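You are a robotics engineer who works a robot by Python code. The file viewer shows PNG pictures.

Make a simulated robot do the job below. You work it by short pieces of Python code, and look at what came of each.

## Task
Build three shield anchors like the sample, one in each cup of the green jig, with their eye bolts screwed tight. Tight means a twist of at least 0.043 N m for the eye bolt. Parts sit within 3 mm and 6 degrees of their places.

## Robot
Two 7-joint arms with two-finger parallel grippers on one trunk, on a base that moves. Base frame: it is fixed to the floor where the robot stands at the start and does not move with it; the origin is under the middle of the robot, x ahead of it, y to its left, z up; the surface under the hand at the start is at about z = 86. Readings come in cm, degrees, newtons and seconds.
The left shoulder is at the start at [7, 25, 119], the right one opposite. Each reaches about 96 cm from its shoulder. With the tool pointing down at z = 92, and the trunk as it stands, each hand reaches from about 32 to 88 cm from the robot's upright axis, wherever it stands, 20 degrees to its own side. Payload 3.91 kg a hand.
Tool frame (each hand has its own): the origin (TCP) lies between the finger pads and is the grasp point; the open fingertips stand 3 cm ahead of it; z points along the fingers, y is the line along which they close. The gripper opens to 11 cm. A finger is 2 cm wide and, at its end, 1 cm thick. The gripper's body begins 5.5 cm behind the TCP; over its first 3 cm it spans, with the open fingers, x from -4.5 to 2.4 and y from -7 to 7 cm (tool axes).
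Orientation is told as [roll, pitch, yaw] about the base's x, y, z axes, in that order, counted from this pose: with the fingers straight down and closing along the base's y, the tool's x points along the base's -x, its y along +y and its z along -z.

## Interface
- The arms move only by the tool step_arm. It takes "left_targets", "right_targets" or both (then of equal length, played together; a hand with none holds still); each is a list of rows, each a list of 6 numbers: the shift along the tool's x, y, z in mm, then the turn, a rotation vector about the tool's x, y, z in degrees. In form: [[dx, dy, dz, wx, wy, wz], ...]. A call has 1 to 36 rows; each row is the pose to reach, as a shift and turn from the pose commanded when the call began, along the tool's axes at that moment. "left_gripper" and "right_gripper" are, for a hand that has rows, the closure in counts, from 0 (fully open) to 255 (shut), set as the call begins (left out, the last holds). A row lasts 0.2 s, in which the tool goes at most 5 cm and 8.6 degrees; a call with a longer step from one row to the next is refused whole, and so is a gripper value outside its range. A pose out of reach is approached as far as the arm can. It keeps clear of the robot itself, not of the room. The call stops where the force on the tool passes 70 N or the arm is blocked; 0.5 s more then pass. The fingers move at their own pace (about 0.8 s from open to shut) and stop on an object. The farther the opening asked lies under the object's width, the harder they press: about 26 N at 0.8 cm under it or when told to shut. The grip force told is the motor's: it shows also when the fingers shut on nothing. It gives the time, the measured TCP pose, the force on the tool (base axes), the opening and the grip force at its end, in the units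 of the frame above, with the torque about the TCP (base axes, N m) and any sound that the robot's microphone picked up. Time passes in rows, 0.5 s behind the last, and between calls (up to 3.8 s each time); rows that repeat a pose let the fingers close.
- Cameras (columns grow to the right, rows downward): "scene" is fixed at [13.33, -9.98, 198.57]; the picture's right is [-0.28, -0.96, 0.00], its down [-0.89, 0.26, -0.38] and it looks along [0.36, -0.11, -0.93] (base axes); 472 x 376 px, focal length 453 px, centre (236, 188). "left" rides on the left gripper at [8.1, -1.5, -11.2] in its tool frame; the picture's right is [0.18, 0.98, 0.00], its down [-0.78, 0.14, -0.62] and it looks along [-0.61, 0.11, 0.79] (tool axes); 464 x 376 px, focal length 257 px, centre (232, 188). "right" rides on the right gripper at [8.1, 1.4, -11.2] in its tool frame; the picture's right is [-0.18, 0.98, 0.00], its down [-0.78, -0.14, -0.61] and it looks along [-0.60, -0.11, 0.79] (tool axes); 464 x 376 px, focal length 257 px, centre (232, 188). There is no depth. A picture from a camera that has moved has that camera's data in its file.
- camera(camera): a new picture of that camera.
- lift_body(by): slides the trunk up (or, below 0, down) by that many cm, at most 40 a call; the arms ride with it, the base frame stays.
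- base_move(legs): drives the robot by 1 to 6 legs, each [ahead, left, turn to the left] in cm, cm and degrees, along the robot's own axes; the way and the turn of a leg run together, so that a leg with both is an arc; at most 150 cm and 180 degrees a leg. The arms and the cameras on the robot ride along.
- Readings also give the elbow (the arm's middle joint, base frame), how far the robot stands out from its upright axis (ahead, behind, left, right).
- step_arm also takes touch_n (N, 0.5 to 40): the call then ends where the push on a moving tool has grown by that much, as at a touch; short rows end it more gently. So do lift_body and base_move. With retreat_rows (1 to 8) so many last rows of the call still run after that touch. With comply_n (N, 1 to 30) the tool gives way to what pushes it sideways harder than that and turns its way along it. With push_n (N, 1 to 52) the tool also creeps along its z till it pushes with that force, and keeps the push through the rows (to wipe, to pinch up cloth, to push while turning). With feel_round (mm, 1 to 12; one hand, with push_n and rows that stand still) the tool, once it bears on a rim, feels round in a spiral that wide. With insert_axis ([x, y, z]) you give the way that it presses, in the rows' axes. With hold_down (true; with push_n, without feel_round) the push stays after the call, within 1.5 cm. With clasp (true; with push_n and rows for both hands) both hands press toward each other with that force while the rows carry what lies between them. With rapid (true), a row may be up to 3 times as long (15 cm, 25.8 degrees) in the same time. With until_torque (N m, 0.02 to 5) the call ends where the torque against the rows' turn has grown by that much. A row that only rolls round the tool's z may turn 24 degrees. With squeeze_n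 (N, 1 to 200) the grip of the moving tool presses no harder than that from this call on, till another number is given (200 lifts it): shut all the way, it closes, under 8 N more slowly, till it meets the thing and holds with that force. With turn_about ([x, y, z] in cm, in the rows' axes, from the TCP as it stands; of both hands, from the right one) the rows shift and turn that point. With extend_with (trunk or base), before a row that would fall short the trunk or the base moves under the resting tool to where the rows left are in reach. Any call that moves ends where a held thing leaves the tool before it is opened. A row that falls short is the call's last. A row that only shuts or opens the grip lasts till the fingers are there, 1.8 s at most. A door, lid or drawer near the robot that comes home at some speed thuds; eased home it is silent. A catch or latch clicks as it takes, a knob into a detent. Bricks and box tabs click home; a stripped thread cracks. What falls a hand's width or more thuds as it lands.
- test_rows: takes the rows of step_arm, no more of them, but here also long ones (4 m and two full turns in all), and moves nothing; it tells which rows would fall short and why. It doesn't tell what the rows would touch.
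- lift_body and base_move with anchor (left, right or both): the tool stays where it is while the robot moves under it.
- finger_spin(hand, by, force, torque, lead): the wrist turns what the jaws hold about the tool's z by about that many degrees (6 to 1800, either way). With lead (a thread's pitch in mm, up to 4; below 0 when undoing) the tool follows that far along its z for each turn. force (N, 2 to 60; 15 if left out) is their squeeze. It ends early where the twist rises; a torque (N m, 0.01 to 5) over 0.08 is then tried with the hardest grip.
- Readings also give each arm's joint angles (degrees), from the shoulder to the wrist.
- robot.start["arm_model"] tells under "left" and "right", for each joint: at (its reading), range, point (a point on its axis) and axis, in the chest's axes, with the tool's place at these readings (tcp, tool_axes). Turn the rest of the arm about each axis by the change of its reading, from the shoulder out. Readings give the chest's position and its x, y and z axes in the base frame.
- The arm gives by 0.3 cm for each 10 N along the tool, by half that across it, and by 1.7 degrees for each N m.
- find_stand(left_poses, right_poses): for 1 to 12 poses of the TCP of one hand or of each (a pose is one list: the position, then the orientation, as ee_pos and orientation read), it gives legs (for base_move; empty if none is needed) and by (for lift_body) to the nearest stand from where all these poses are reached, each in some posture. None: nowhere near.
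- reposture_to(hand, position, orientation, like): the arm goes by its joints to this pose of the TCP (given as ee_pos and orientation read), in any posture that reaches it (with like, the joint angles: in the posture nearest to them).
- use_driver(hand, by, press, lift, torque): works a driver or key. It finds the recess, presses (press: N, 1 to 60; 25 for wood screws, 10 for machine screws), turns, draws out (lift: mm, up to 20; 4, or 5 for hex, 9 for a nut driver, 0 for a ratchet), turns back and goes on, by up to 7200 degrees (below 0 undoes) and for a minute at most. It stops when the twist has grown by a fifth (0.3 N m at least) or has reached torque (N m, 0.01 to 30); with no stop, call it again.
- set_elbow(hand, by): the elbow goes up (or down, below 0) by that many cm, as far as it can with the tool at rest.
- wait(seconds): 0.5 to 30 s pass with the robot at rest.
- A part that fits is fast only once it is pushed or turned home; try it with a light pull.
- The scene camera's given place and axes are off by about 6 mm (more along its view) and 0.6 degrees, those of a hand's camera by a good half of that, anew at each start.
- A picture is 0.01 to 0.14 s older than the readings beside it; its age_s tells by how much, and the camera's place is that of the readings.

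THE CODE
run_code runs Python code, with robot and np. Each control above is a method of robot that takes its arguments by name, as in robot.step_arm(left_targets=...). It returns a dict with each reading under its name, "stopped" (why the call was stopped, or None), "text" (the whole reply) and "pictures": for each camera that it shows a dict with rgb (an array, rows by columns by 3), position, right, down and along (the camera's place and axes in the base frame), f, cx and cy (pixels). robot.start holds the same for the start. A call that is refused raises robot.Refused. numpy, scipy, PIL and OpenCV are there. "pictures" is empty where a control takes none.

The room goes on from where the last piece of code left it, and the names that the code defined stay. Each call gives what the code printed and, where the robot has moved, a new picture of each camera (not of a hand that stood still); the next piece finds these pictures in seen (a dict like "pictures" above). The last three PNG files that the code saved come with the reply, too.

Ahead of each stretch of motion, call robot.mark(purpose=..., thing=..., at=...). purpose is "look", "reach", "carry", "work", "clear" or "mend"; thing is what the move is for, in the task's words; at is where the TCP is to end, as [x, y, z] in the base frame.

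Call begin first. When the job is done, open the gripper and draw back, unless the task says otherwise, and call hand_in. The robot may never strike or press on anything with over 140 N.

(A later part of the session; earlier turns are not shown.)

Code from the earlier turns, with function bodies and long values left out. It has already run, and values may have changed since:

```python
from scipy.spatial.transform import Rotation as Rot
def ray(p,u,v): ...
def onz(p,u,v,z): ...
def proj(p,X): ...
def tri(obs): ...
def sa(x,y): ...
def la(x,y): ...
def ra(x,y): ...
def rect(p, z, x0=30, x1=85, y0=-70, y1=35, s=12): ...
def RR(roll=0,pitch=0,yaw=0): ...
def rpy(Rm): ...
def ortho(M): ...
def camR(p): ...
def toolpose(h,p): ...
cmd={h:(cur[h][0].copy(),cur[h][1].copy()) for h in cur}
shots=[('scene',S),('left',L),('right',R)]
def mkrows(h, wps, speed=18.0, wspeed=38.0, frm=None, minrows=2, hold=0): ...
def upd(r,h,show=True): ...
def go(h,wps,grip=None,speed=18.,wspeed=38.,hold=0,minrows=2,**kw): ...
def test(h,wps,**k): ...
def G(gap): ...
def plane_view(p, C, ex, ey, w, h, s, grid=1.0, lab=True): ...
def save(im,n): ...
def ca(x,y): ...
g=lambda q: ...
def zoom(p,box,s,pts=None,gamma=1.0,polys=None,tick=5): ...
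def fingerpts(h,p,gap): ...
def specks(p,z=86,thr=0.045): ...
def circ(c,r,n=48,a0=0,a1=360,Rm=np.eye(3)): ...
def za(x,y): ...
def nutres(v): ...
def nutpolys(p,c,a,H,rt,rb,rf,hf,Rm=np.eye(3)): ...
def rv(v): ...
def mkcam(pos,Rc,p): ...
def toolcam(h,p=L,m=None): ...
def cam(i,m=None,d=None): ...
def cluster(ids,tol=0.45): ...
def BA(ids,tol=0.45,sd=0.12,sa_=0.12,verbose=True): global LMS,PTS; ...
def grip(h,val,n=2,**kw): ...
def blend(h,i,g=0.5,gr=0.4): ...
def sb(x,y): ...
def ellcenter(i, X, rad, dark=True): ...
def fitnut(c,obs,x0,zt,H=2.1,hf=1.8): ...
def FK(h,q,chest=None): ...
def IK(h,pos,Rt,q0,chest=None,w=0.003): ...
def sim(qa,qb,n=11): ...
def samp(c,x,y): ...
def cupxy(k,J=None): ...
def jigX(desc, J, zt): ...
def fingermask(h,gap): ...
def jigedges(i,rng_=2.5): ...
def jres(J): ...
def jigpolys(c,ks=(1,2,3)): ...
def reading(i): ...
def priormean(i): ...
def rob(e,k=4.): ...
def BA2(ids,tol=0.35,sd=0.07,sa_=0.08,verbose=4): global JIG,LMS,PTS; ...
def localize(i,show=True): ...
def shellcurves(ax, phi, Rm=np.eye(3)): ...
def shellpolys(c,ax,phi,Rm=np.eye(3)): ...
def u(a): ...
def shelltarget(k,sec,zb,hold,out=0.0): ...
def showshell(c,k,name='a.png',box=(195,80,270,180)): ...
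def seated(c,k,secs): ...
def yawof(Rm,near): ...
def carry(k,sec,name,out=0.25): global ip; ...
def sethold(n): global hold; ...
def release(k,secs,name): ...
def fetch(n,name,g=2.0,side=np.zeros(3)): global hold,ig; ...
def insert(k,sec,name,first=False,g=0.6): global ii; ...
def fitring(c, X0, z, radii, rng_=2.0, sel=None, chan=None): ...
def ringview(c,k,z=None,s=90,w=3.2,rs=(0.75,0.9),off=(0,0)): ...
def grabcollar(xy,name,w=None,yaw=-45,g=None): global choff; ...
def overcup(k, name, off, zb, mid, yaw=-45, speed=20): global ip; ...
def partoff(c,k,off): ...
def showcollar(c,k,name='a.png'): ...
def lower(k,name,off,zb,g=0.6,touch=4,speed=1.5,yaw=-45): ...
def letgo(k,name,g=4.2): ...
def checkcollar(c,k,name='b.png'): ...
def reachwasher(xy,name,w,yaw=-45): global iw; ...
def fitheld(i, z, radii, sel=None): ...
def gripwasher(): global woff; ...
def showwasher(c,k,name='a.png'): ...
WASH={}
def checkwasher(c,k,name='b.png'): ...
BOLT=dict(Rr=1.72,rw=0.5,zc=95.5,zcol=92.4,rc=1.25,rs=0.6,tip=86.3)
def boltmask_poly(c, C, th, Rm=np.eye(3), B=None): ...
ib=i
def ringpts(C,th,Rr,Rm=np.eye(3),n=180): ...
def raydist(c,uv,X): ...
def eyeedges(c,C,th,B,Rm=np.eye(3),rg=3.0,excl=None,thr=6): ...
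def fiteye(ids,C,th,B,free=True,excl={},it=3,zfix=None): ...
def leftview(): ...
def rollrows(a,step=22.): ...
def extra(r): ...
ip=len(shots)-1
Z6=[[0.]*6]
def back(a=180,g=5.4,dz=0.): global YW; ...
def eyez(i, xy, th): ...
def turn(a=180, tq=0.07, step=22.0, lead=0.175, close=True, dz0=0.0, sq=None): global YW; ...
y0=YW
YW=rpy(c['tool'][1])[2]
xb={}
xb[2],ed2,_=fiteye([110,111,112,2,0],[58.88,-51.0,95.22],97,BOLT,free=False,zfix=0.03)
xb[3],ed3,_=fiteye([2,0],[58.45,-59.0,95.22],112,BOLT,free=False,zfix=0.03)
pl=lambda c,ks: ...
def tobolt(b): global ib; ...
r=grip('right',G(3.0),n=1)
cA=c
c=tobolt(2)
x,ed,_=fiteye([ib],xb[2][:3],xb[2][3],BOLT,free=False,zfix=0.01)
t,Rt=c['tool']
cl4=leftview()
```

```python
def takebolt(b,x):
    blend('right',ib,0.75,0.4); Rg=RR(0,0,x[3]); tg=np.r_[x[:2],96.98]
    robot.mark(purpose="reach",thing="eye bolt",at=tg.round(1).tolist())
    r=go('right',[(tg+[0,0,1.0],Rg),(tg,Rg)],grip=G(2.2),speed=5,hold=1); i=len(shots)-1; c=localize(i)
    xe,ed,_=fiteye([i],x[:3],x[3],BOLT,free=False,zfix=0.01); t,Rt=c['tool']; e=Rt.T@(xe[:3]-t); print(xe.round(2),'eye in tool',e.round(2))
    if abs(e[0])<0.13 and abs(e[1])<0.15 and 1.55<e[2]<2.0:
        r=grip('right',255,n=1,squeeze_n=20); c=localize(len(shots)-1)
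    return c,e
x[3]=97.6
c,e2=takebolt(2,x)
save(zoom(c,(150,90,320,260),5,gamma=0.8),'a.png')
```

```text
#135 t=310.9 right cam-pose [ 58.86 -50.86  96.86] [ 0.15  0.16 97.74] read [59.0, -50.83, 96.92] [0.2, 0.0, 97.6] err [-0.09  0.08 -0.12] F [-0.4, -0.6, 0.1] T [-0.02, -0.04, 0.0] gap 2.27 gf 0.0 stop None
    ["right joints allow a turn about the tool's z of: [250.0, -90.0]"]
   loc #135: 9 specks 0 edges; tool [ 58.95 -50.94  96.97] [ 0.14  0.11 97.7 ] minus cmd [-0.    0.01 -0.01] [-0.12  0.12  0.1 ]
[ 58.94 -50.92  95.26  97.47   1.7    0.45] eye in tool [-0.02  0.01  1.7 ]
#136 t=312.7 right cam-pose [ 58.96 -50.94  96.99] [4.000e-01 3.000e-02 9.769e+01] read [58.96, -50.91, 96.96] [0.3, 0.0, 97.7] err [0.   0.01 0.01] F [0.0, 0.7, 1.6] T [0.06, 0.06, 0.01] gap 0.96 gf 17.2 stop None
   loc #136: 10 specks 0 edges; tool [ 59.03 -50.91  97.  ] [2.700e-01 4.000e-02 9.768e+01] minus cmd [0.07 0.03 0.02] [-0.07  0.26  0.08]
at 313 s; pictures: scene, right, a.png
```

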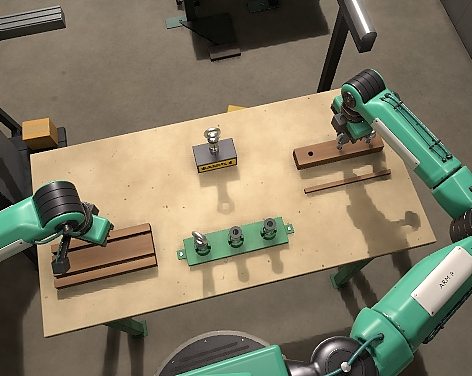

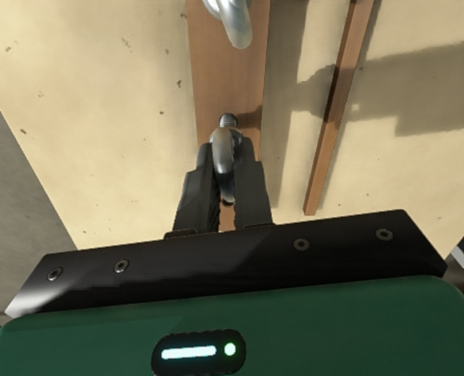

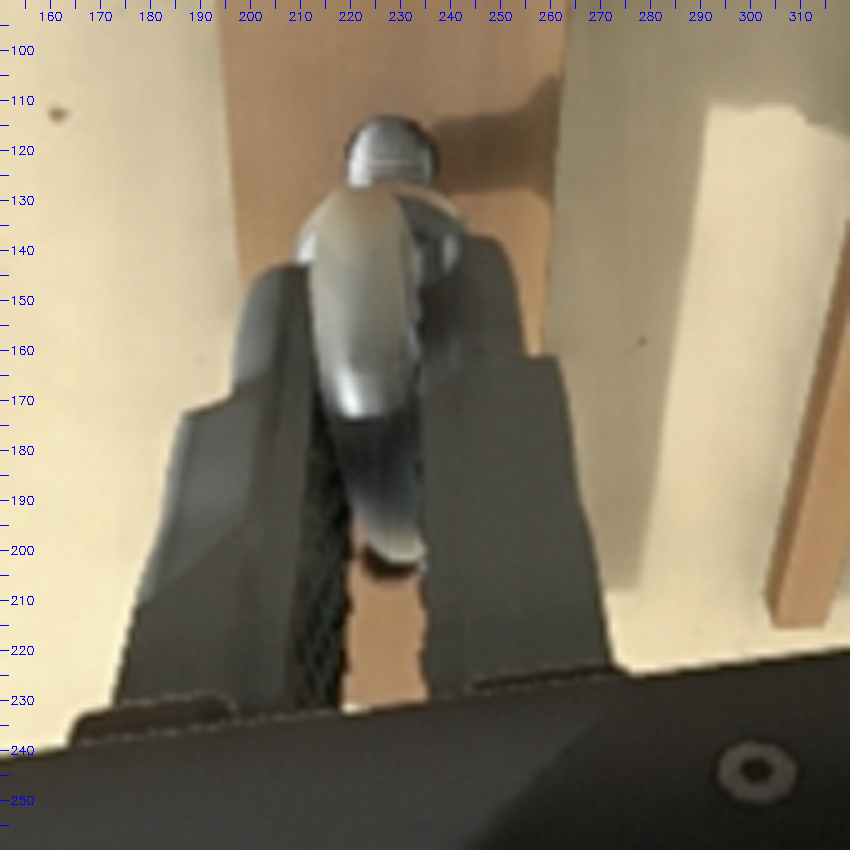

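```python
def carrybolt(k,z=106.2):
    global ip,YW
    p0,Rs=cmd['right']; y0=rpy(Rs)[2]; tgt=np.array([*WASH[k],z]); YW=222; d=(tgt-p0)[:2]; d/=np.linalg.norm(d)
    w=[(p0+[0,0,2.0],Rs),(p0+[0,0,4.5],Rs),(p0+np.r_[4.5*d,9.5],RR(0,0,y0+15)),(np.r_[tgt[:2]-4*d,107.6],RR(0,0,203)),(tgt,RR(0,0,YW))]
    tt=test('right',w,speed=10,wspeed=42)
    if not tt.startswith('every'): print(tt); return None
    robot.mark(purpose="carry",thing="eye bolt",at=tgt.round(1).tolist())
    r=go('right',w,speed=10,wspeed=42,hold=1); ip=len(shots)-1; c=localize(ip); print(r['right_joint angles'],r['right_elbow']); return c
def tipview(c,k,off):
    t,Rt=c['tool']; qt=proj(c,t+Rt@[0,0,9.3])
    Xw,rr,n_,e_=fitring(c,WASH[k],94.7,[0.67,1.48],sel=lambda ri,a: np.hypot(*(proj(c,np.r_[WASH[k],94.7]+[0.67,1.48][ri]*u(a))-qt))>11.5); print('washer',Xw.round(2),rr.round(2),n_,round(e_,2),'was',WASH[k].round(2),'tip',(t+Rt@off).round(2))
    pl=[proj(c,circ(t+Rt@(off+[0,0,dz]),r_,Rm=Rt)) for dz,r_ in ((0,0.5),(-2.5,0.58))]+[proj(c,circ([*Xw,94.7],r_)) for r_ in rr]
    box=(205,80,255,140)
    save(np.hstack([zoom(cam(113),box,9,gamma=0.8),zoom(c,box,9,gamma=0.8),zoom(c,box,9,gamma=0.8,polys=pl)]),'a.png'); return Xw
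k=2; c=carrybolt(k)
off=np.array([-0.03,0.02,10.55]); Xw=tipview(c,k,off)
```

```text
#137 t=318.8 right cam-pose [ 42.79 -17.12 106.05] [ 1.0000e-01 -3.1000e-01 -1.3811e+02] read [42.7, -17.16, 106.18] [0.0, -0.3, -138.3] err [ 0.16  0.09 -0.15] F [0.4, 0.7, -1.3] T [-0.01, 0.01, -0.02] gap 0.96 gf 17.4 stop None
    ["right joints allow a turn about the tool's z of: [310.0, -30.0]"]
   loc #137: 15 specks 200 edges; tool [ 42.74 -17.16 106.16] [   0.     -0.23 -138.11] minus cmd [ 0.11  0.05 -0.04] [-0.16  0.17 -0.11]
[89.4, 46.7, -75.7, 128.8, 98.4, -101.3, -139.0] [35.57, -52.97, 117.92]
washer [ 42.63 -17.13] [0.66 1.49] 50 0.16 was [ 42.63 -17.21] tip [ 42.7  -17.22  95.61]
at 319 s; pictures: scene, right, a.png
```

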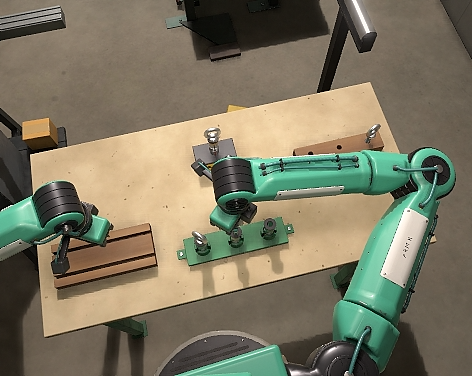

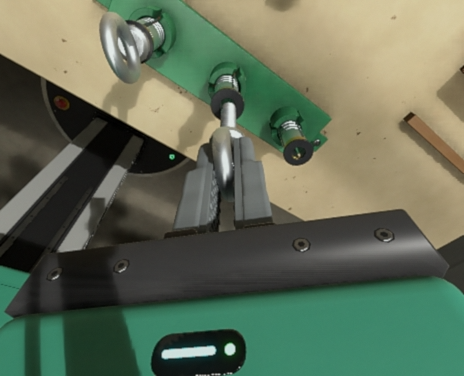

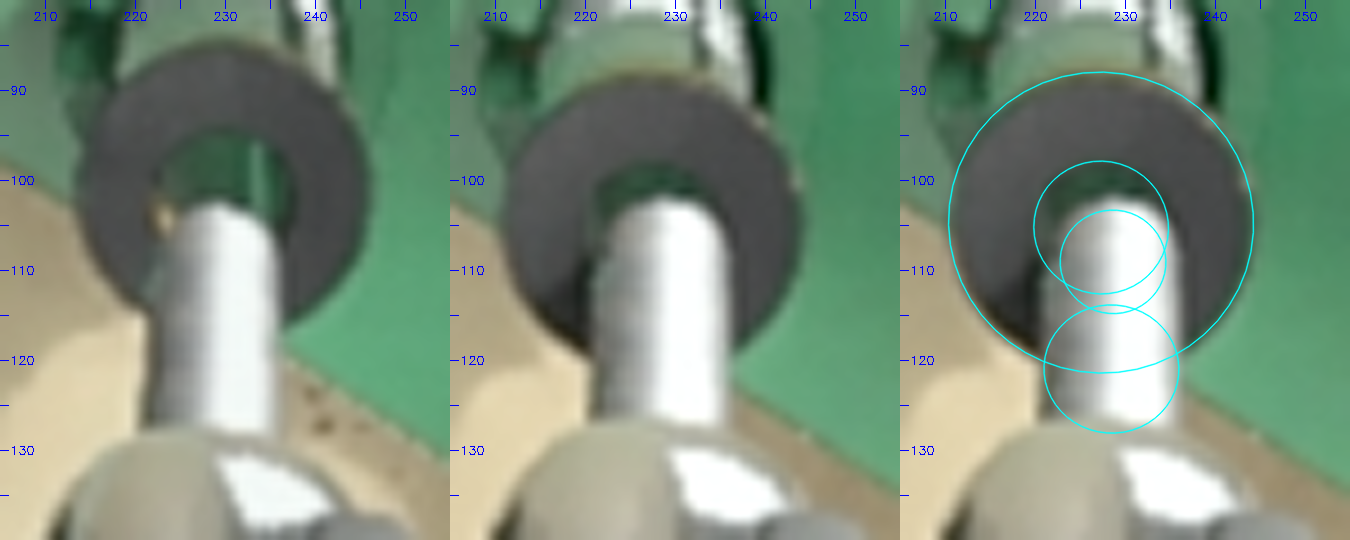

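```python
def feed(k,off,g=0.7):
    global ip
    blend('right',ip,g,0.4); Rg=RR(0,0,YW); t,Rt=cam(ip)['tool']; z0=(t+Rt@off)[2]
    W=lambda z:np.array([*WASH[k],z])-Rg@off
    t2=W(94.1); t3=np.array([*cupxy(k)[:2],88.5])-Rg@off
    robot.mark(purpose="carry",thing="eye bolt",at=(t3+[0,0,0.7]).round(1).tolist())
    p0,Rs=cmd['right']
    P=[W(z) for z in (z0-0.15,0.5*(z0+94.95),95.0,94.8,94.6,94.35)]+[t2+(t3-t2)*s for s in np.linspace(0,1,14)]
    rows=[[float(v) for v in (*(Rs.T@(p-p0)*10),*Rot.from_matrix(Rs.T@Rg).as_rotvec(degrees=True))] for p in P]
    r=robot.step_arm(right_targets=rows,touch_n=3); cmd['right']=(t3,Rg); upd(r,'right'); ip=len(shots)-1; c=localize(ip); t,Rt=c['tool']
    if r['stopped']: cmd['right']=(np.array([t3[0],t3[1],t[2]]),Rg)
    print('tip',(t+Rt@off).round(2)); return c
WASH[k]=0.75*Xw+0.25*WASH[k]; off=np.array([0.03,0.02,10.58])
c=feed(k,off)
save(np.hstack([zoom(cam(116),(180,85,280,185),7,gamma=0.8),zoom(c,(180,85,280,185),7,gamma=0.8)]),'a.png')
```

```text
#138 t=323.3 right cam-pose [ 42.5  -17.06  99.7 ] [ 1.2000e-01 -3.8000e-01 -1.3812e+02] read [42.5, -16.99, 99.75] [0.0, -0.3, -138.3] err [-0.07  0.04  0.62] F [0.2, -0.2, -1.5] T [0.0, -0.03, 0.0] gap 0.96 gf 17.1 stop stopped in row 20 (right hand): the force on the tool changed by as much as was asked; the commanded pose now lies on the row's line, as far along as the tool got
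   loc #138: 15 specks 211 edges; tool [ 42.5  -17.02  99.82] [ 2.0000e-02 -2.3000e-01 -1.3813e+02] minus cmd [-0.08  0.08  0.74] [-0.17  0.16 -0.13]
tip [ 42.51 -17.04  89.24]
at 323 s; pictures: scene, right, a.png
```

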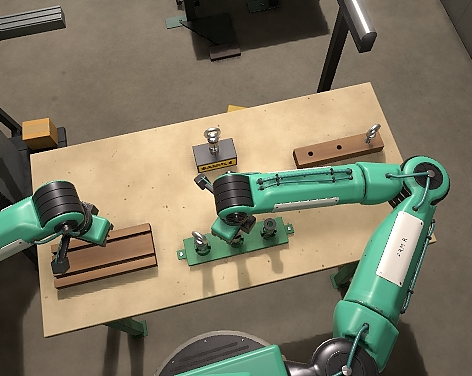

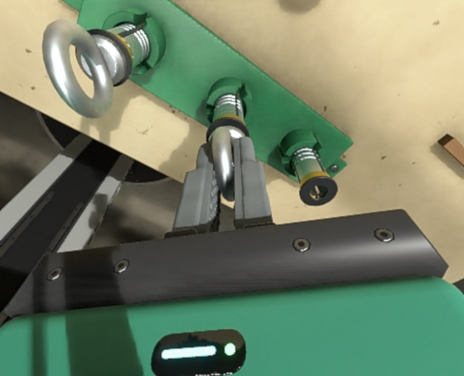

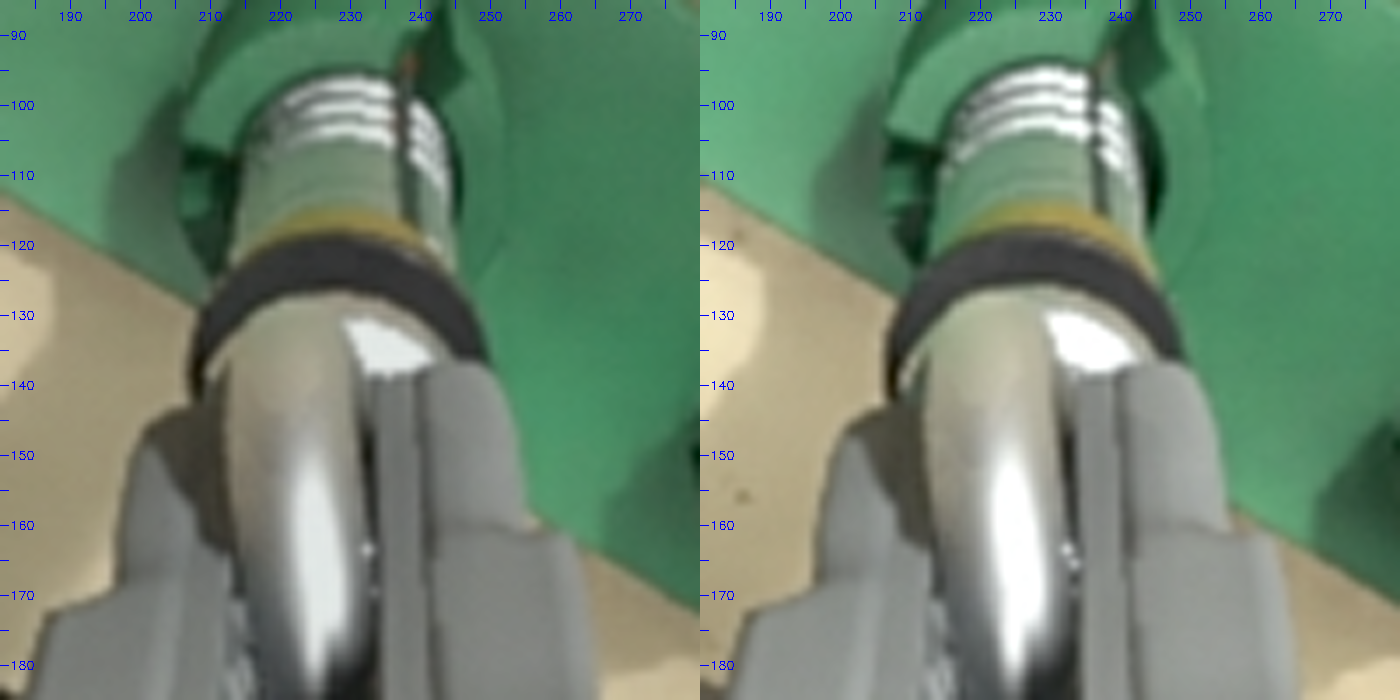

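```python
def firstturn(A=282):
    global YW
    z0=cmd['right'][0][2]
    robot.mark(purpose="work",thing="eye bolt",at=cmd['right'][0].round(1).tolist())
    r=robot.step_arm(right_targets=rollrows(A),push_n=3,until_torque=0.1)
    YW-=A; cmd['right']=(cmd['right'][0],RR(0,0,YW)); upd(r,'right'); print(extra(r)); c=localize(len(shots)-1); cmd['right'][0][2]=c['tool'][0][2]
    print('sank',round(z0-c['tool'][0][2],2)); return r,c
r,c=firstturn(); tot=282
save(np.hstack([zoom(cam(117),(180,85,280,185),7,gamma=0.8),zoom(c,(180,85,280,185),7,gamma=0.8)]),'a.png')
```

```text
#139 t=327.5 right cam-pose [ 42.47 -17.04  99.61] [-4.000e-02 -4.800e-01 -6.015e+01] read [42.49, -16.99, 99.78] [0.1, -0.5, -60.3] err [-0.1   0.05 -0.21] F [2.8, -0.9, -0.9] T [-0.06, -0.14, 0.01] gap 0.96 gf 17.1 stop None
["right joints allow a turn about the tool's z of: [30.0, -310.0]"]
   loc #139: 10 specks 108 edges; tool [ 42.44 -16.98  99.68] [ 1.000e-02 -4.400e-01 -6.018e+01] minus cmd [-0.13  0.11 -0.14] [-0.37 -0.23 -0.18]
sank 0.14
at 327 s; pictures: scene, right, a.png
```

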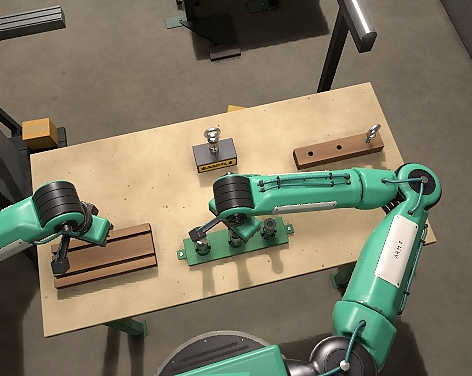

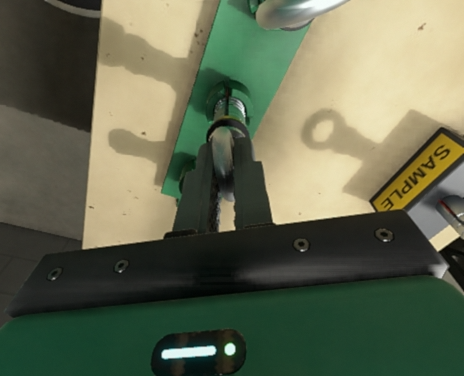

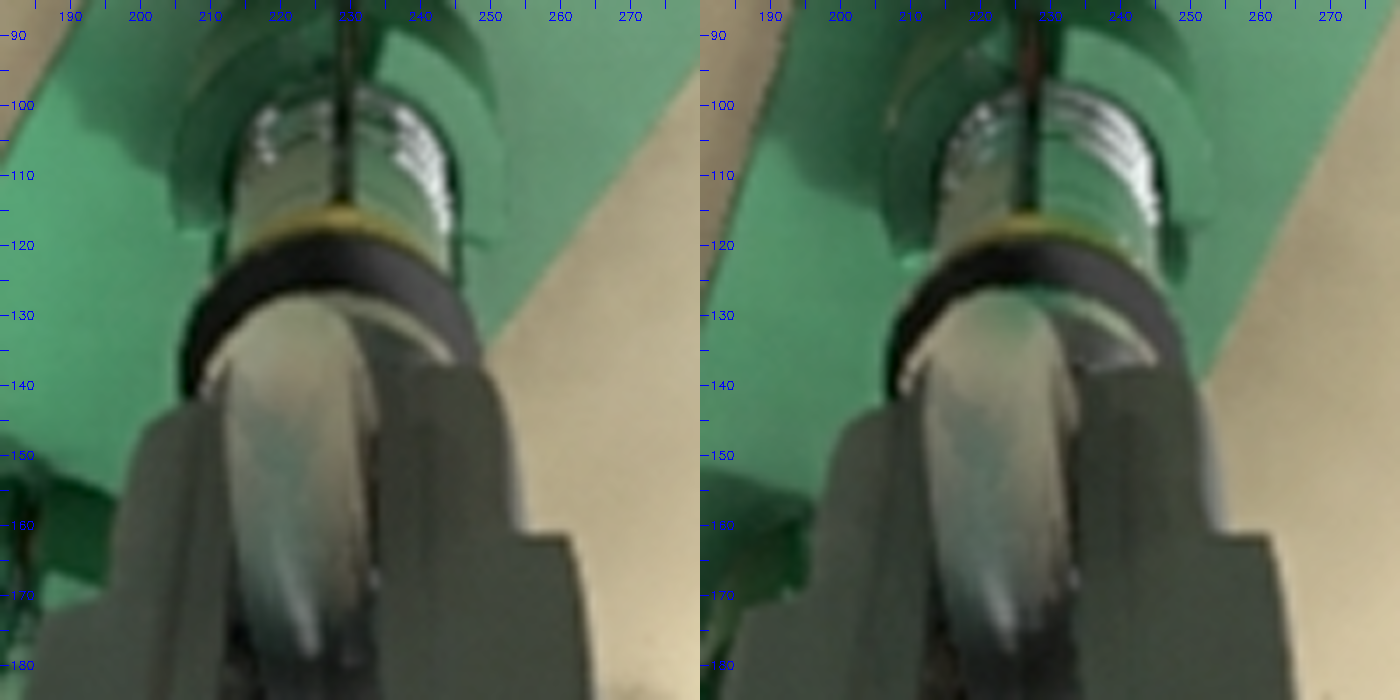

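```python
def back(a=180,g=5.4,shift=(0,0,0)):
    # shift: base axes, cm
    global YW
    rows=rollrows(-a); s=cmd['right'][1].T@np.array(shift,float)*10
    for j,r_ in enumerate(rows): r_[:3]=[float(v) for v in s*(j+1)/len(rows)]
    r=robot.step_arm(right_targets=Z6+rows,right_gripper=int(round(G(g))))
    YW+=a; cmd['right']=(cmd['right'][0],RR(0,0,YW)); upd(r,'right'); e=[l for l in extra(r) if 'allow' not in l]
    if e: print(e)
    return r
robot.mark(purpose="work",thing="eye bolt",at=[42.6,-17.1,99.2])
back(shift=(0.12,-0.08,0.0)); i1=len(shots)-1; c0=localize(i1); t,Rt=c0['tool']
xe,ed,_=fiteye([i1],[t[0],t[1],t[2]-1.72],YW,BOLT,free=False,zfix=0.02); print('eye',xe.round(2),'in tool',(Rt.T@(xe[:3]-t)).round(2))
r,c=turn(sq=12); tot+=180
if not r['stopped']:
    back(); i2=len(shots)-1; c1=localize(i2); r,c=turn(); tot+=180
save(np.hstack([zoom(c0,(180,85,280,215),6,gamma=0.8),zoom(c1,(180,85,280,215),6,gamma=0.8)]),'a.png')
```

```text
#140 t=330.5 right cam-pose [ 42.58 -17.21  99.57] [-6.0000e-02  1.6000e-01  1.1999e+02] read [42.5, -17.12, 99.69] [0.0, 0.1, 120.1] err [ 0.01 -0.12 -0.11] F [0.1, -1.0, 0.0] T [0.0, 0.0, 0.01] gap 5.4 gf 0.0 stop None
   loc #140: 9 specks 149 edges; tool [ 42.58 -17.12  99.69] [ -0.12   0.14 119.97] minus cmd [ 0.   -0.03  0.01] [-0.06 -0.17 -0.03]
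eye [ 42.49 -17.16  97.98 116.84   1.7    0.45] in tool [-0.02  0.1   1.72]
#141 t=335.3 right cam-pose [ 42.64 -17.18  99.53] [ -0.24   0.2  -60.47] read [42.65, -17.06, 99.61] [-0.1, 0.3, -60.5] err [ 0.06 -0.09 -0.15] F [-1.4, 1.7, 2.9] T [0.0, 0.07, 0.0] gap 0.94 gf 15.3 stop None
   loc #141: 9 specks 107 edges; tool [ 42.62 -17.11  99.57] [ -0.21   0.28 -60.39] minus cmd [ 0.04 -0.02 -0.02] [ 0.14  0.32 -0.39]
#142 t=338.4 right cam-pose [ 42.48 -17.15  99.55] [7.0000e-02 3.0000e-01 1.2014e+02] read [42.36, -17.23, 99.49] [0.0, 0.4, 120.1] err [-0.09 -0.06 -0.04] F [0.4, -0.1, 0.8] T [-0.01, 0.04, 0.04] gap 5.41 gf 0.0 stop None
   loc #142: 11 specks 145 edges; tool [ 42.49 -17.16  99.51] [-3.0000e-02  3.7000e-01  1.2018e+02] minus cmd [-0.09 -0.07 -0.08] [-0.31 -0.21  0.18]
#143 t=343.2 right cam-pose [ 42.67 -17.11  99.42] [ 7.000e-02  1.000e-02 -6.037e+01] read [42.67, -17.04, 99.7] [0.2, 0.0, -60.3] err [ 0.09 -0.02 -0.17] F [0.1, 0.9, 3.0] T [0.16, -0.06, -0.02] gap 0.93 gf 13.0 stop None
   loc #143: 9 specks 107 edges; tool [ 42.59 -17.11  99.52] [ 9.000e-02  4.000e-02 -6.019e+01] minus cmd [ 0.01 -0.02  0.02] [ 0.08 -0.06 -0.19]
at 343 s; pictures: scene, a.png
```

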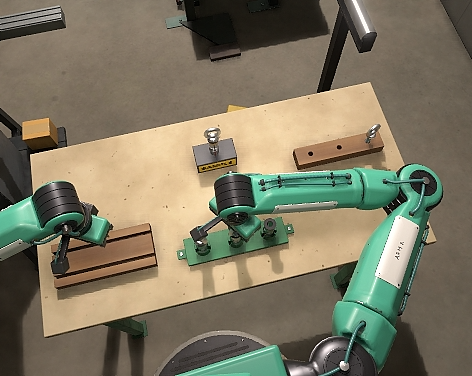

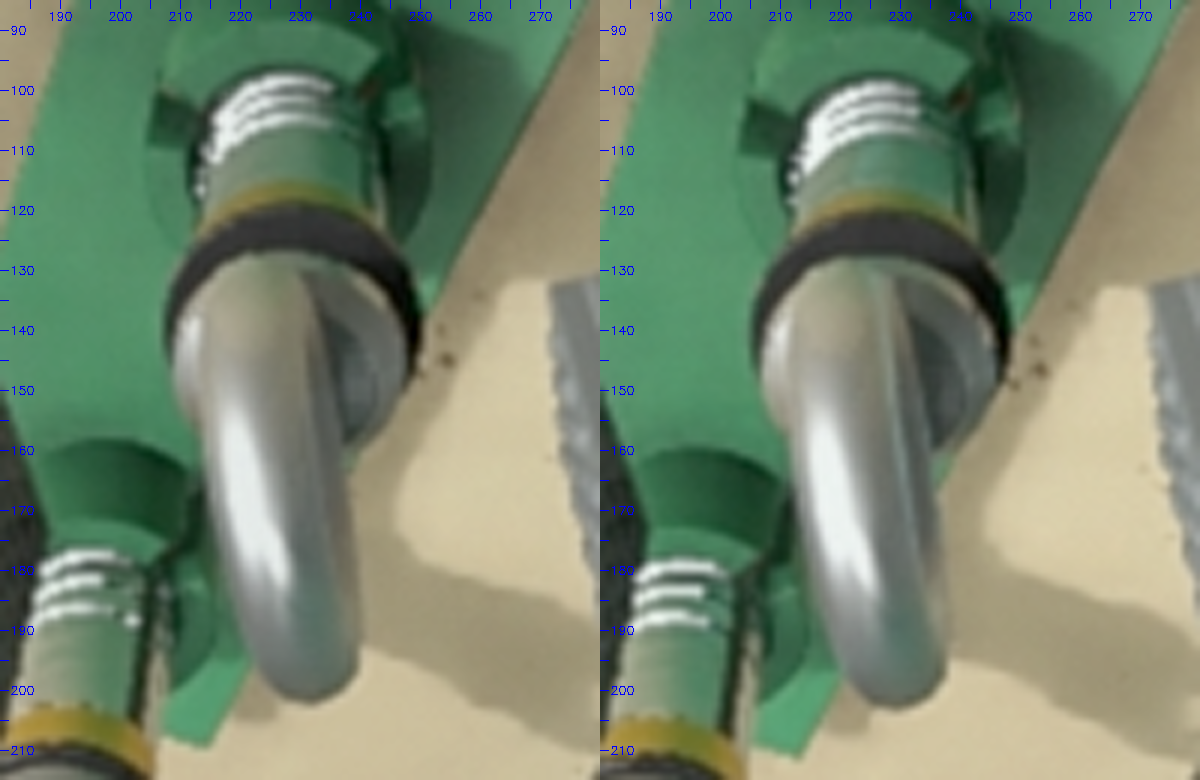

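```python
def strokes(n):
    global tot
    ims=[]
    for s_ in range(n):
        back(); ims.append(zoom(cam(len(shots)-1),(200,105,260,165),5,gamma=0.8)); r,c=turn(); tot+=180
        if r['stopped']: break
    save(np.hstack(ims),'a.png'); print('turned in all',tot); return r,c
robot.mark(purpose="work",thing="eye bolt",at=[42.6,-17.1,99.1])
r,c=strokes(4)
save(np.hstack([zoom(cam(129),(180,85,280,185),7,gamma=0.8),zoom(c,(180,85,280,185),7,gamma=0.8)]),'b.png')
```

```text
#144 t=346.2 right cam-pose [ 42.62 -17.13  99.3 ] [ 2.8000e-01 -9.0000e-02  1.1995e+02] read [42.74, -16.93, 99.39] [0.4, -0.1, 120.0] err [ 0.05 -0.04 -0.21] F [0.2, -0.2, 0.9] T [0.0, 0.04, 0.01] gap 5.44 gf 0.0 stop None
#145 t=351.1 right cam-pose [ 42.56 -17.01  99.26] [ -0.16  -0.13 -60.22] read [42.52, -17.0, 99.45] [-0.2, -0.1, -60.4] err [-0.02  0.08 -0.24] F [0.5, -0.5, -0.2] T [-0.01, -0.07, -0.04] gap 0.94 gf 12.3 stop None
   loc #145: 9 specks 98 edges; tool [ 42.54 -17.06  99.37] [ -0.21  -0.1  -60.26] minus cmd [-0.04  0.03 -0.04] [-0.19  0.13 -0.26]
#146 t=354.2 right cam-pose [ 42.54 -17.22  99.15] [3.000e-02 2.100e-01 1.203e+02] read [42.56, -17.23, 99.19] [0.1, 0.2, 120.2] err [-0.04 -0.13 -0.27] F [0.5, -0.3, -0.5] T [-0.02, 0.01, 0.01] gap 5.47 gf 0.0 stop None
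#147 t=359.0 right cam-pose [ 42.56 -17.07  99.22] [ -0.21   0.2  -60.05] read [42.58, -17.06, 99.29] [-0.1, 0.2, -60.1] err [-0.02  0.02 -0.2 ] F [-0.4, 0.1, -0.1] T [0.1, 0.01, 0.03] gap 0.93 gf 12.0 stop None
   loc #147: 10 specks 107 edges; tool [ 42.58 -17.04  99.26] [ -0.18   0.23 -59.98] minus cmd [ 0.    0.05 -0.07] [0.11 0.27 0.02]
#148 t=362.1 right cam-pose [ 42.39 -17.22  99.22] [ 2.1000e-01 -1.0000e-02  1.2026e+02] read [42.56, -17.12, 99.33] [0.2, 0.0, 120.3] err [-0.18 -0.13 -0.11] F [0.0, 0.5, 0.4] T [-0.04, -0.02, 0.04] gap 5.42 gf 0.1 stop None
#149 t=366.9 right cam-pose [ 42.62 -17.11  99.14] [-1.600e-01  2.000e-02 -6.028e+01] read [42.57, -17.09, 99.31] [-0.2, 0.1, -60.4] err [ 0.04 -0.01 -0.19] F [-0.6, -1.0, 2.2] T [-0.04, 0.0, 0.01] gap 0.93 gf 13.1 stop None
   loc #149: 8 specks 104 edges; tool [ 42.61 -17.06  99.2 ] [ -0.2    0.07 -60.26] minus cmd [ 0.03  0.03 -0.04] [-0.03  0.21 -0.26]
#150 t=370.1 right cam-pose [ 42.59 -17.13  99.27] [ 3.4000e-01 -9.0000e-02  1.2017e+02] read [42.6, -17.15, 99.26] [0.4, 0.0, 120.1] err [ 0.01 -0.03  0.03] F [-0.7, -0.4, -0.7] T [0.02, -0.02, 0.0] gap 5.44 gf 0.2 stop None
#151 t=374.9 right cam-pose [ 42.61 -17.21  99.04] [ -0.13  -0.1  -60.35] read [42.64, -17.08, 99.1] [-0.2, -0.1, -60.4] err [ 0.04 -0.11 -0.2 ] F [0.3, 0.1, 3.1] T [0.07, -0.05, 0.0] gap 0.92 gf 12.6 stop None
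   loc #151: 8 specks 108 edges; tool [ 42.57 -17.05  99.13] [ -0.19  -0.08 -60.29] minus cmd [-0.01  0.04 -0.02] [-0.16  0.13 -0.29]
turned in all 1362
at 375 s; pictures: scene, right, a.png, b.png
```

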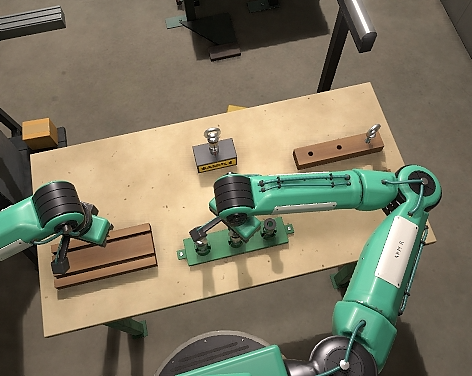

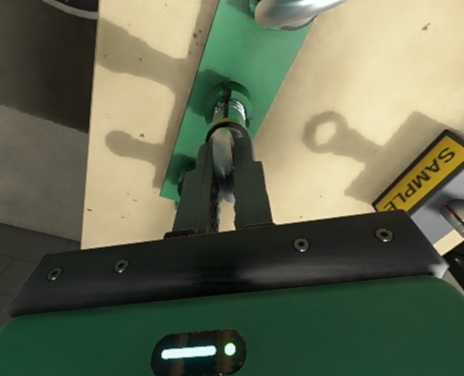

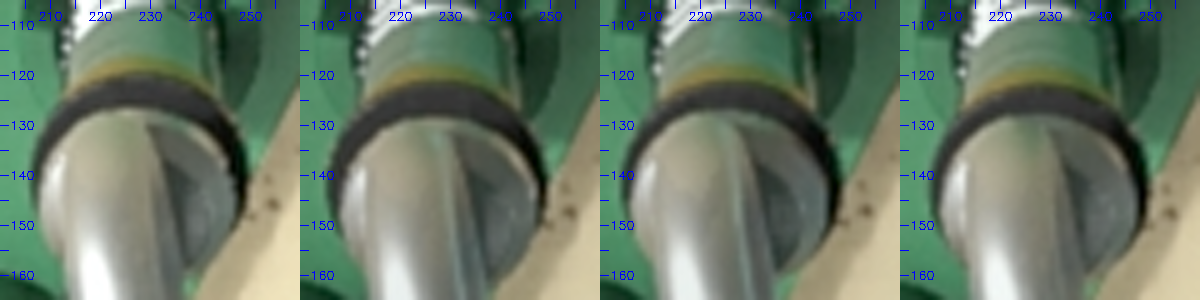

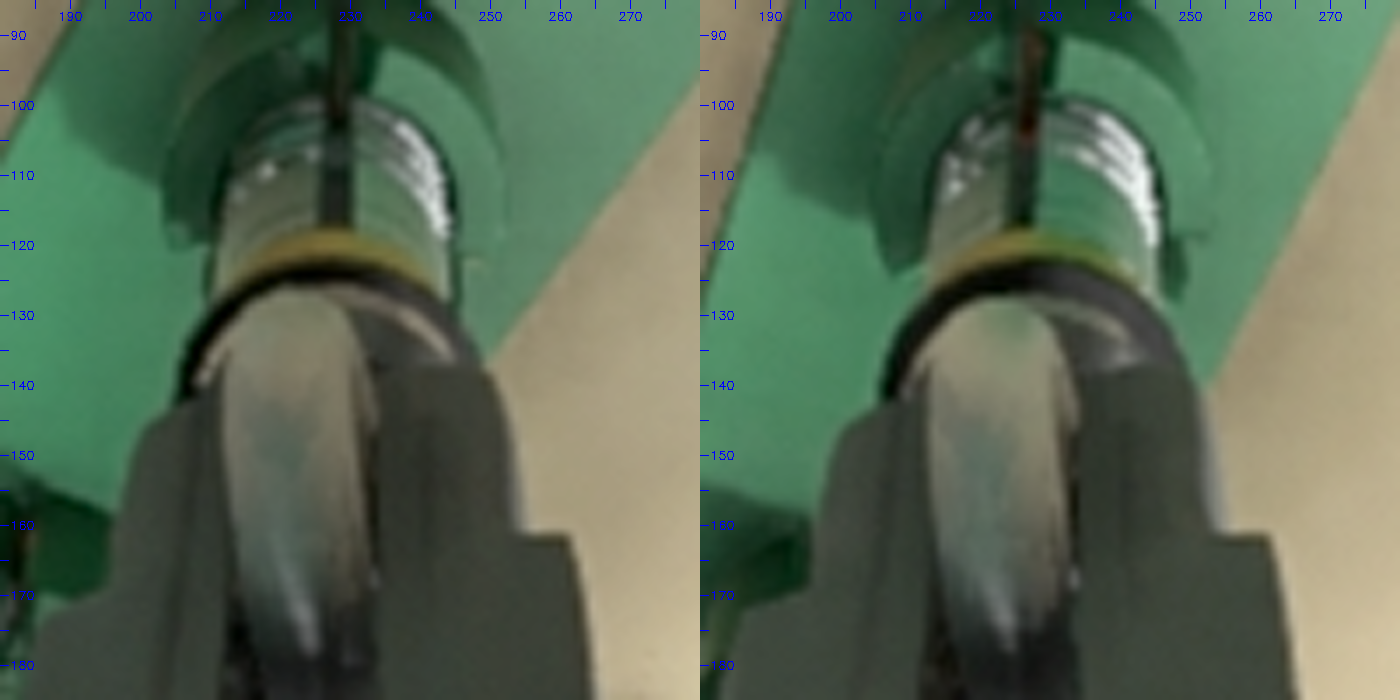

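```python
robot.mark(purpose="work",thing="eye bolt",at=[42.6,-17.1,99.1])
back(); c0=cam(len(shots)-1); y0=YW
r,c=turn(step=7.5,tq=0.08); print('turned',y0-YW,'in all',tot+y0-YW)
save(np.hstack([zoom(cam(131),(190,85,270,170),8,gamma=0.8),zoom(c,(190,85,270,170),8,gamma=0.8)]),'b.png')
```

```text
#152 t=378.0 right cam-pose [ 42.45 -17.17  99.05] [3.4000e-01 4.0000e-02 1.2009e+02] read [42.42, -17.05, 99.09] [0.4, 0.0, 120.0] err [-0.13 -0.08 -0.11] F [-0.3, 0.2, -0.3] T [0.01, -0.01, -0.03] gap 5.36 gf 0.0 stop None
#153 t=383.6 right cam-pose [ 42.51 -17.12  98.98] [ 0.13 -0.52 37.79] read [42.58, -17.1, 99.04] [0.0, -0.4, 37.8] err [-0.06 -0.03 -0.17] F [0.3, 0.1, 0.9] T [0.03, -0.01, -0.01] gap 0.94 gf 15.5 stop stopped in row 13 (right hand): the torque grew by the amount asked; the commanded pose is now the measured one
['stopped in row 13 (right hand): the torque grew by the amount asked; the commanded pose is now the measured one']
   loc #153: 10 specks 258 edges; tool [ 42.52 -17.17  99.01] [-1.000e-02 -4.200e-01  3.782e+01] minus cmd [-0.05 -0.08 -0.05] [ 0.25 -0.33  0.03]
turned 82.21346064974102 in all 1444.213460649741
at 384 s; pictures: scene, right, b.png
```

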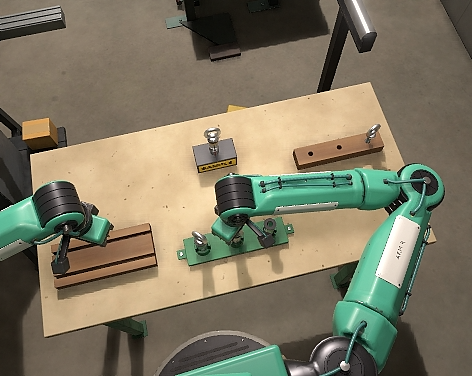

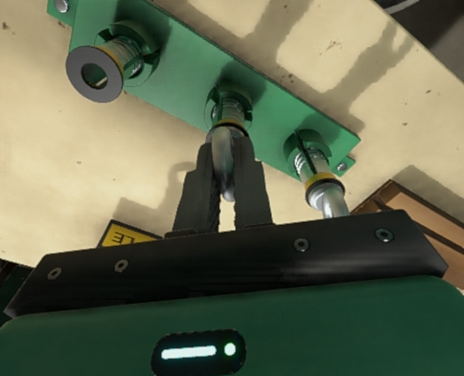

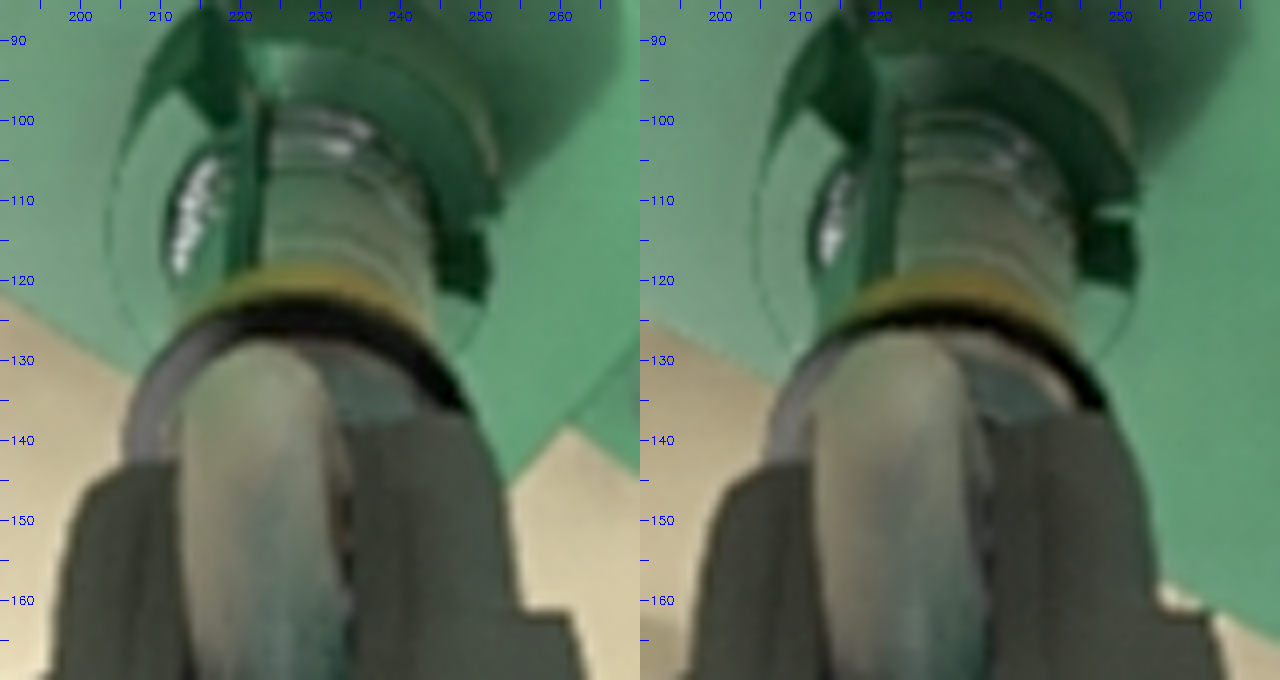

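```python
def snug():
    global YW
    robot.mark(purpose="work",thing="eye bolt",at=cmd['right'][0].round(1).tolist()); y0=YW
    r=robot.step_arm(right_targets=[[0,0,0,0,0,1.0*j] for j in range(1,16)],until_torque=0.08)
    upd(r,'right'); c=localize(len(shots)-1); print(extra(r)); YW=rpy(c['tool'][1])[2]; print('turned',y0-YW)
    cmd['right']=(c['tool'][0].copy(),RR(0,0,YW)); return r,c
r,c=snug()
xb[3],ed3,_=fiteye([134,135,136,2,0],xb[3][:3],xb[3][3],BOLT,free=False,zfix=0.03); print(xb[3].round(2),{k_:len(v) for k_,v in ed3.items()})
```

```text
#154 t=384.5 right cam-pose [ 42.54 -17.13  99.03] [ 0.14 -0.25 37.02] read [42.62, -17.08, 99.03] [0.0, -0.2, 36.9] err [-0.03 -0.04 -0.03] F [0.0, 1.0, -0.1] T [-0.02, 0.0, 0.12] gap 0.94 gf 15.8 stop stopped in row 3 (right hand): the torque grew by the amount asked; the commanded pose is now the measured one
   loc #154: 12 specks 260 edges; tool [ 42.55 -17.15  99.04] [ 0.   -0.23 36.98] minus cmd [-0.02 -0.06 -0.03] [ 0.14 -0.18 -0.81]
["right joints allow a turn about the tool's z of: [130.0, -210.0]", 'stopped in row 3 (right hand): the torque grew by the amount asked; the commanded pose is now the measured one']
turned 0.8058917851476224
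[ 58.54 -58.97  95.24 106.72   1.7    0.46] {134: 51, 135: 60, 136: 63, 2: 42, 0: 12}
at 385 s; pictures: scene
```

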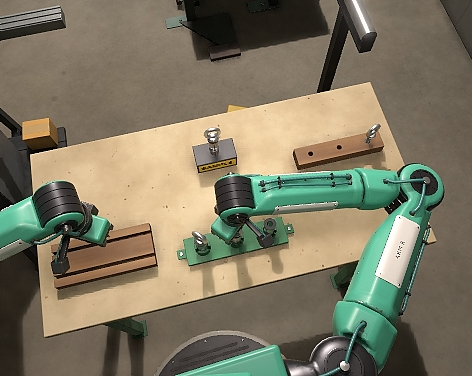

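```python
robot.mark(purpose="clear",thing="eye bolt",at=cmd['right'][0].round(1).tolist())
r=grip('right',G(3.0),n=1); c=localize(len(shots)-1); cA=c
c=tobolt(3)
x,ed,_=fiteye([ib],xb[3][:3],xb[3][3],BOLT,free=False,zfix=0.01); t,Rt=c['tool']; print(x.round(2),'eye in tool',(Rt.T@(x[:3]-t)).round(2))
save(zoom(c,(150,70,320,240),5,gamma=0.8,polys=boltmask_poly(c,x[:3],x[3])[:-1]),'a.png')
save(zoom(cA,(170,70,390,230),5,gamma=0.8),'b.png')
```

```text
#155 t=385.1 right cam-pose [ 42.56 -17.12  99.05] [ 0.18 -0.2  37.04] read [42.63, -17.07, 99.06] [0.1, -0.2, 36.9] err [0.01 0.03 0.02] F [-0.4, 0.0, 0.6] T [0.0, 0.0, -0.02] gap 3.04 gf 0.1 stop None
   loc #155: 11 specks 232 edges; tool [ 42.57 -17.15  99.06] [ 0.07 -0.19 36.98] minus cmd [0.01 0.   0.02] [ 0.17 -0.11  0.  ]
#156 t=390.0 right cam-pose [ 58.56 -59.02  98.78] [ -0.41  -0.32 106.59] read [58.62, -58.96, 98.81] [-0.4, -0.2, 106.4] err [ 0.02 -0.05 -0.12] F [0.4, 0.0, -0.6] T [0.03, 0.03, -0.01] gap 3.04 gf 0.0 stop None
    ["right joints allow a turn about the tool's z of: [270.0, -70.0]"]
   loc #156: 4 specks 0 edges; tool [ 58.63 -59.07  98.8 ] [ -0.41  -0.25 106.46] minus cmd [ 0.09 -0.1  -0.1 ] [ 0.35 -0.33 -0.25]
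[76.8, 71.5, -71.6, 80.5, 85.1, -94.5, -98.3]
[ 58.55 -58.87  95.24 107.58   1.7    0.45] eye in tool [-0.2   0.05  3.56]
at 390 s; pictures: scene, right, a.png, b.png
```

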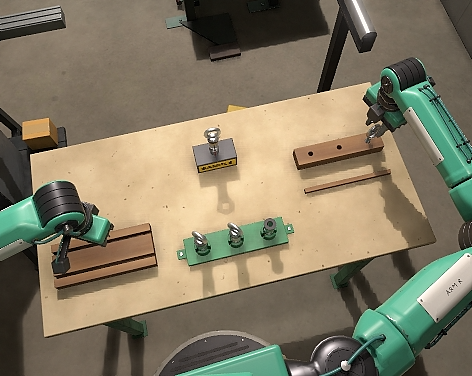

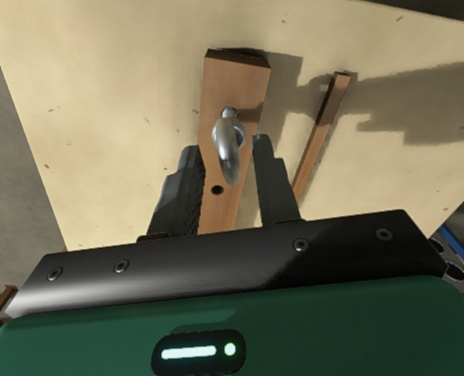

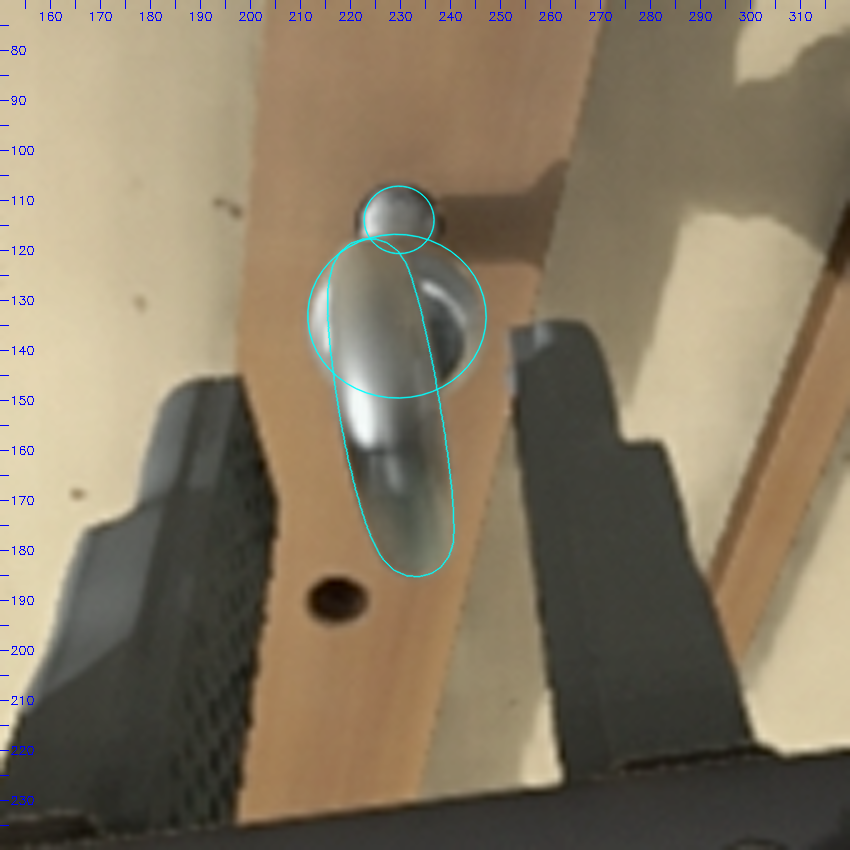

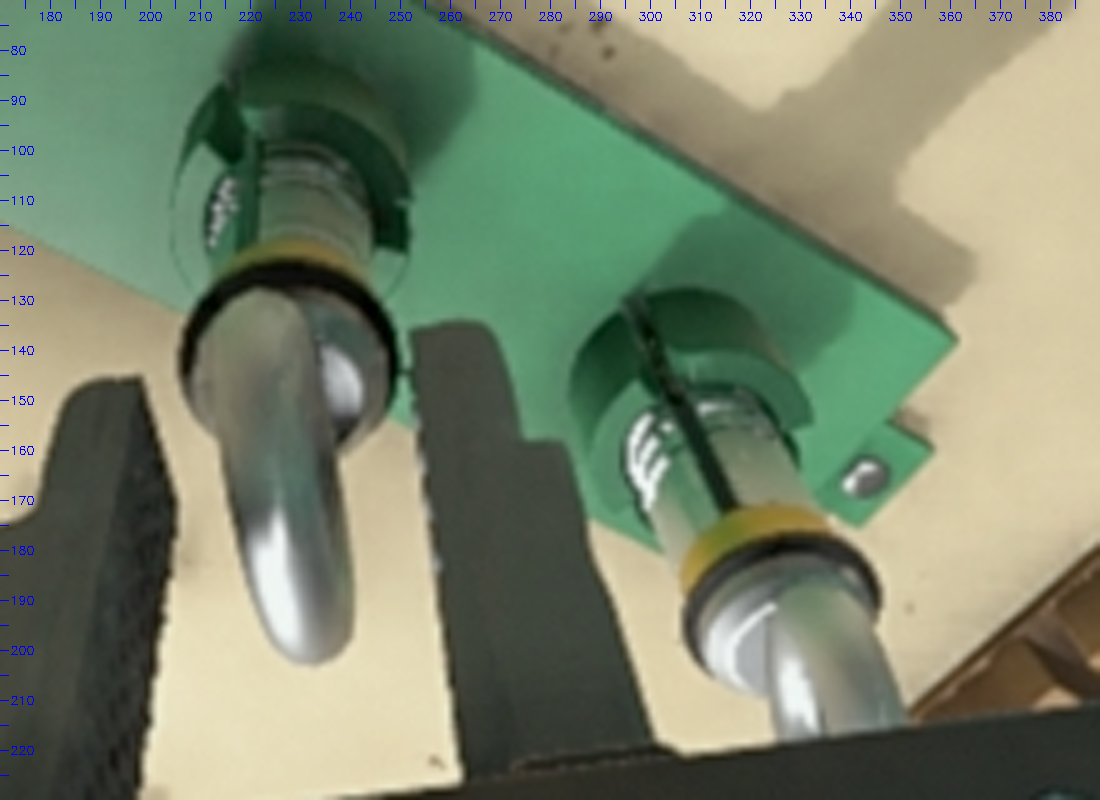

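```python
x[:2]=0.7*x[:2]+0.3*xb[3][:2]; x[3]=107.1
c,e3=takebolt(3,x)
save(zoom(c,(150,90,320,260),5,gamma=0.8),'a.png')
```

```text
#157 t=391.1 right cam-pose [ 58.32 -58.87  97.  ] [ -0.37  -0.36 107.05] read [58.48, -58.76, 96.96] [-0.3, -0.3, 107.0] err [-0.22  0.03  0.02] F [0.4, 0.6, -0.8] T [-0.05, -0.02, -0.05] gap 2.25 gf 0.1 stop None
    ["right joints allow a turn about the tool's z of: [270.0, -70.0]"]
   loc #157: 5 specks 0 edges; tool [ 58.43 -58.83  96.98] [ -0.34  -0.33 107.  ] minus cmd [-0.11  0.07  0.  ] [ 0.42 -0.22 -0.1 ]
[ 58.5  -58.87  95.24 107.21   1.7    0.45] eye in tool [ 0.07 -0.05  1.75]
#158 t=392.9 right cam-pose [ 58.47 -58.82  96.88] [-1.0000e-01 -2.4000e-01  1.0705e+02] read [58.53, -58.77, 96.98] [0.0, -0.1, 107.1] err [-0.08  0.08 -0.1 ] F [0.1, 0.4, -0.2] T [0.02, 0.02, -0.01] gap 0.93 gf 17.0 stop None
   loc #158: 4 specks 0 edges; tool [ 58.52 -58.81  96.96] [-6.0000e-02 -1.7000e-01  1.0705e+02] minus cmd [-0.03  0.09 -0.02] [ 0.18 -0.01 -0.05]
at 393 s; pictures: scene, right, a.png
```

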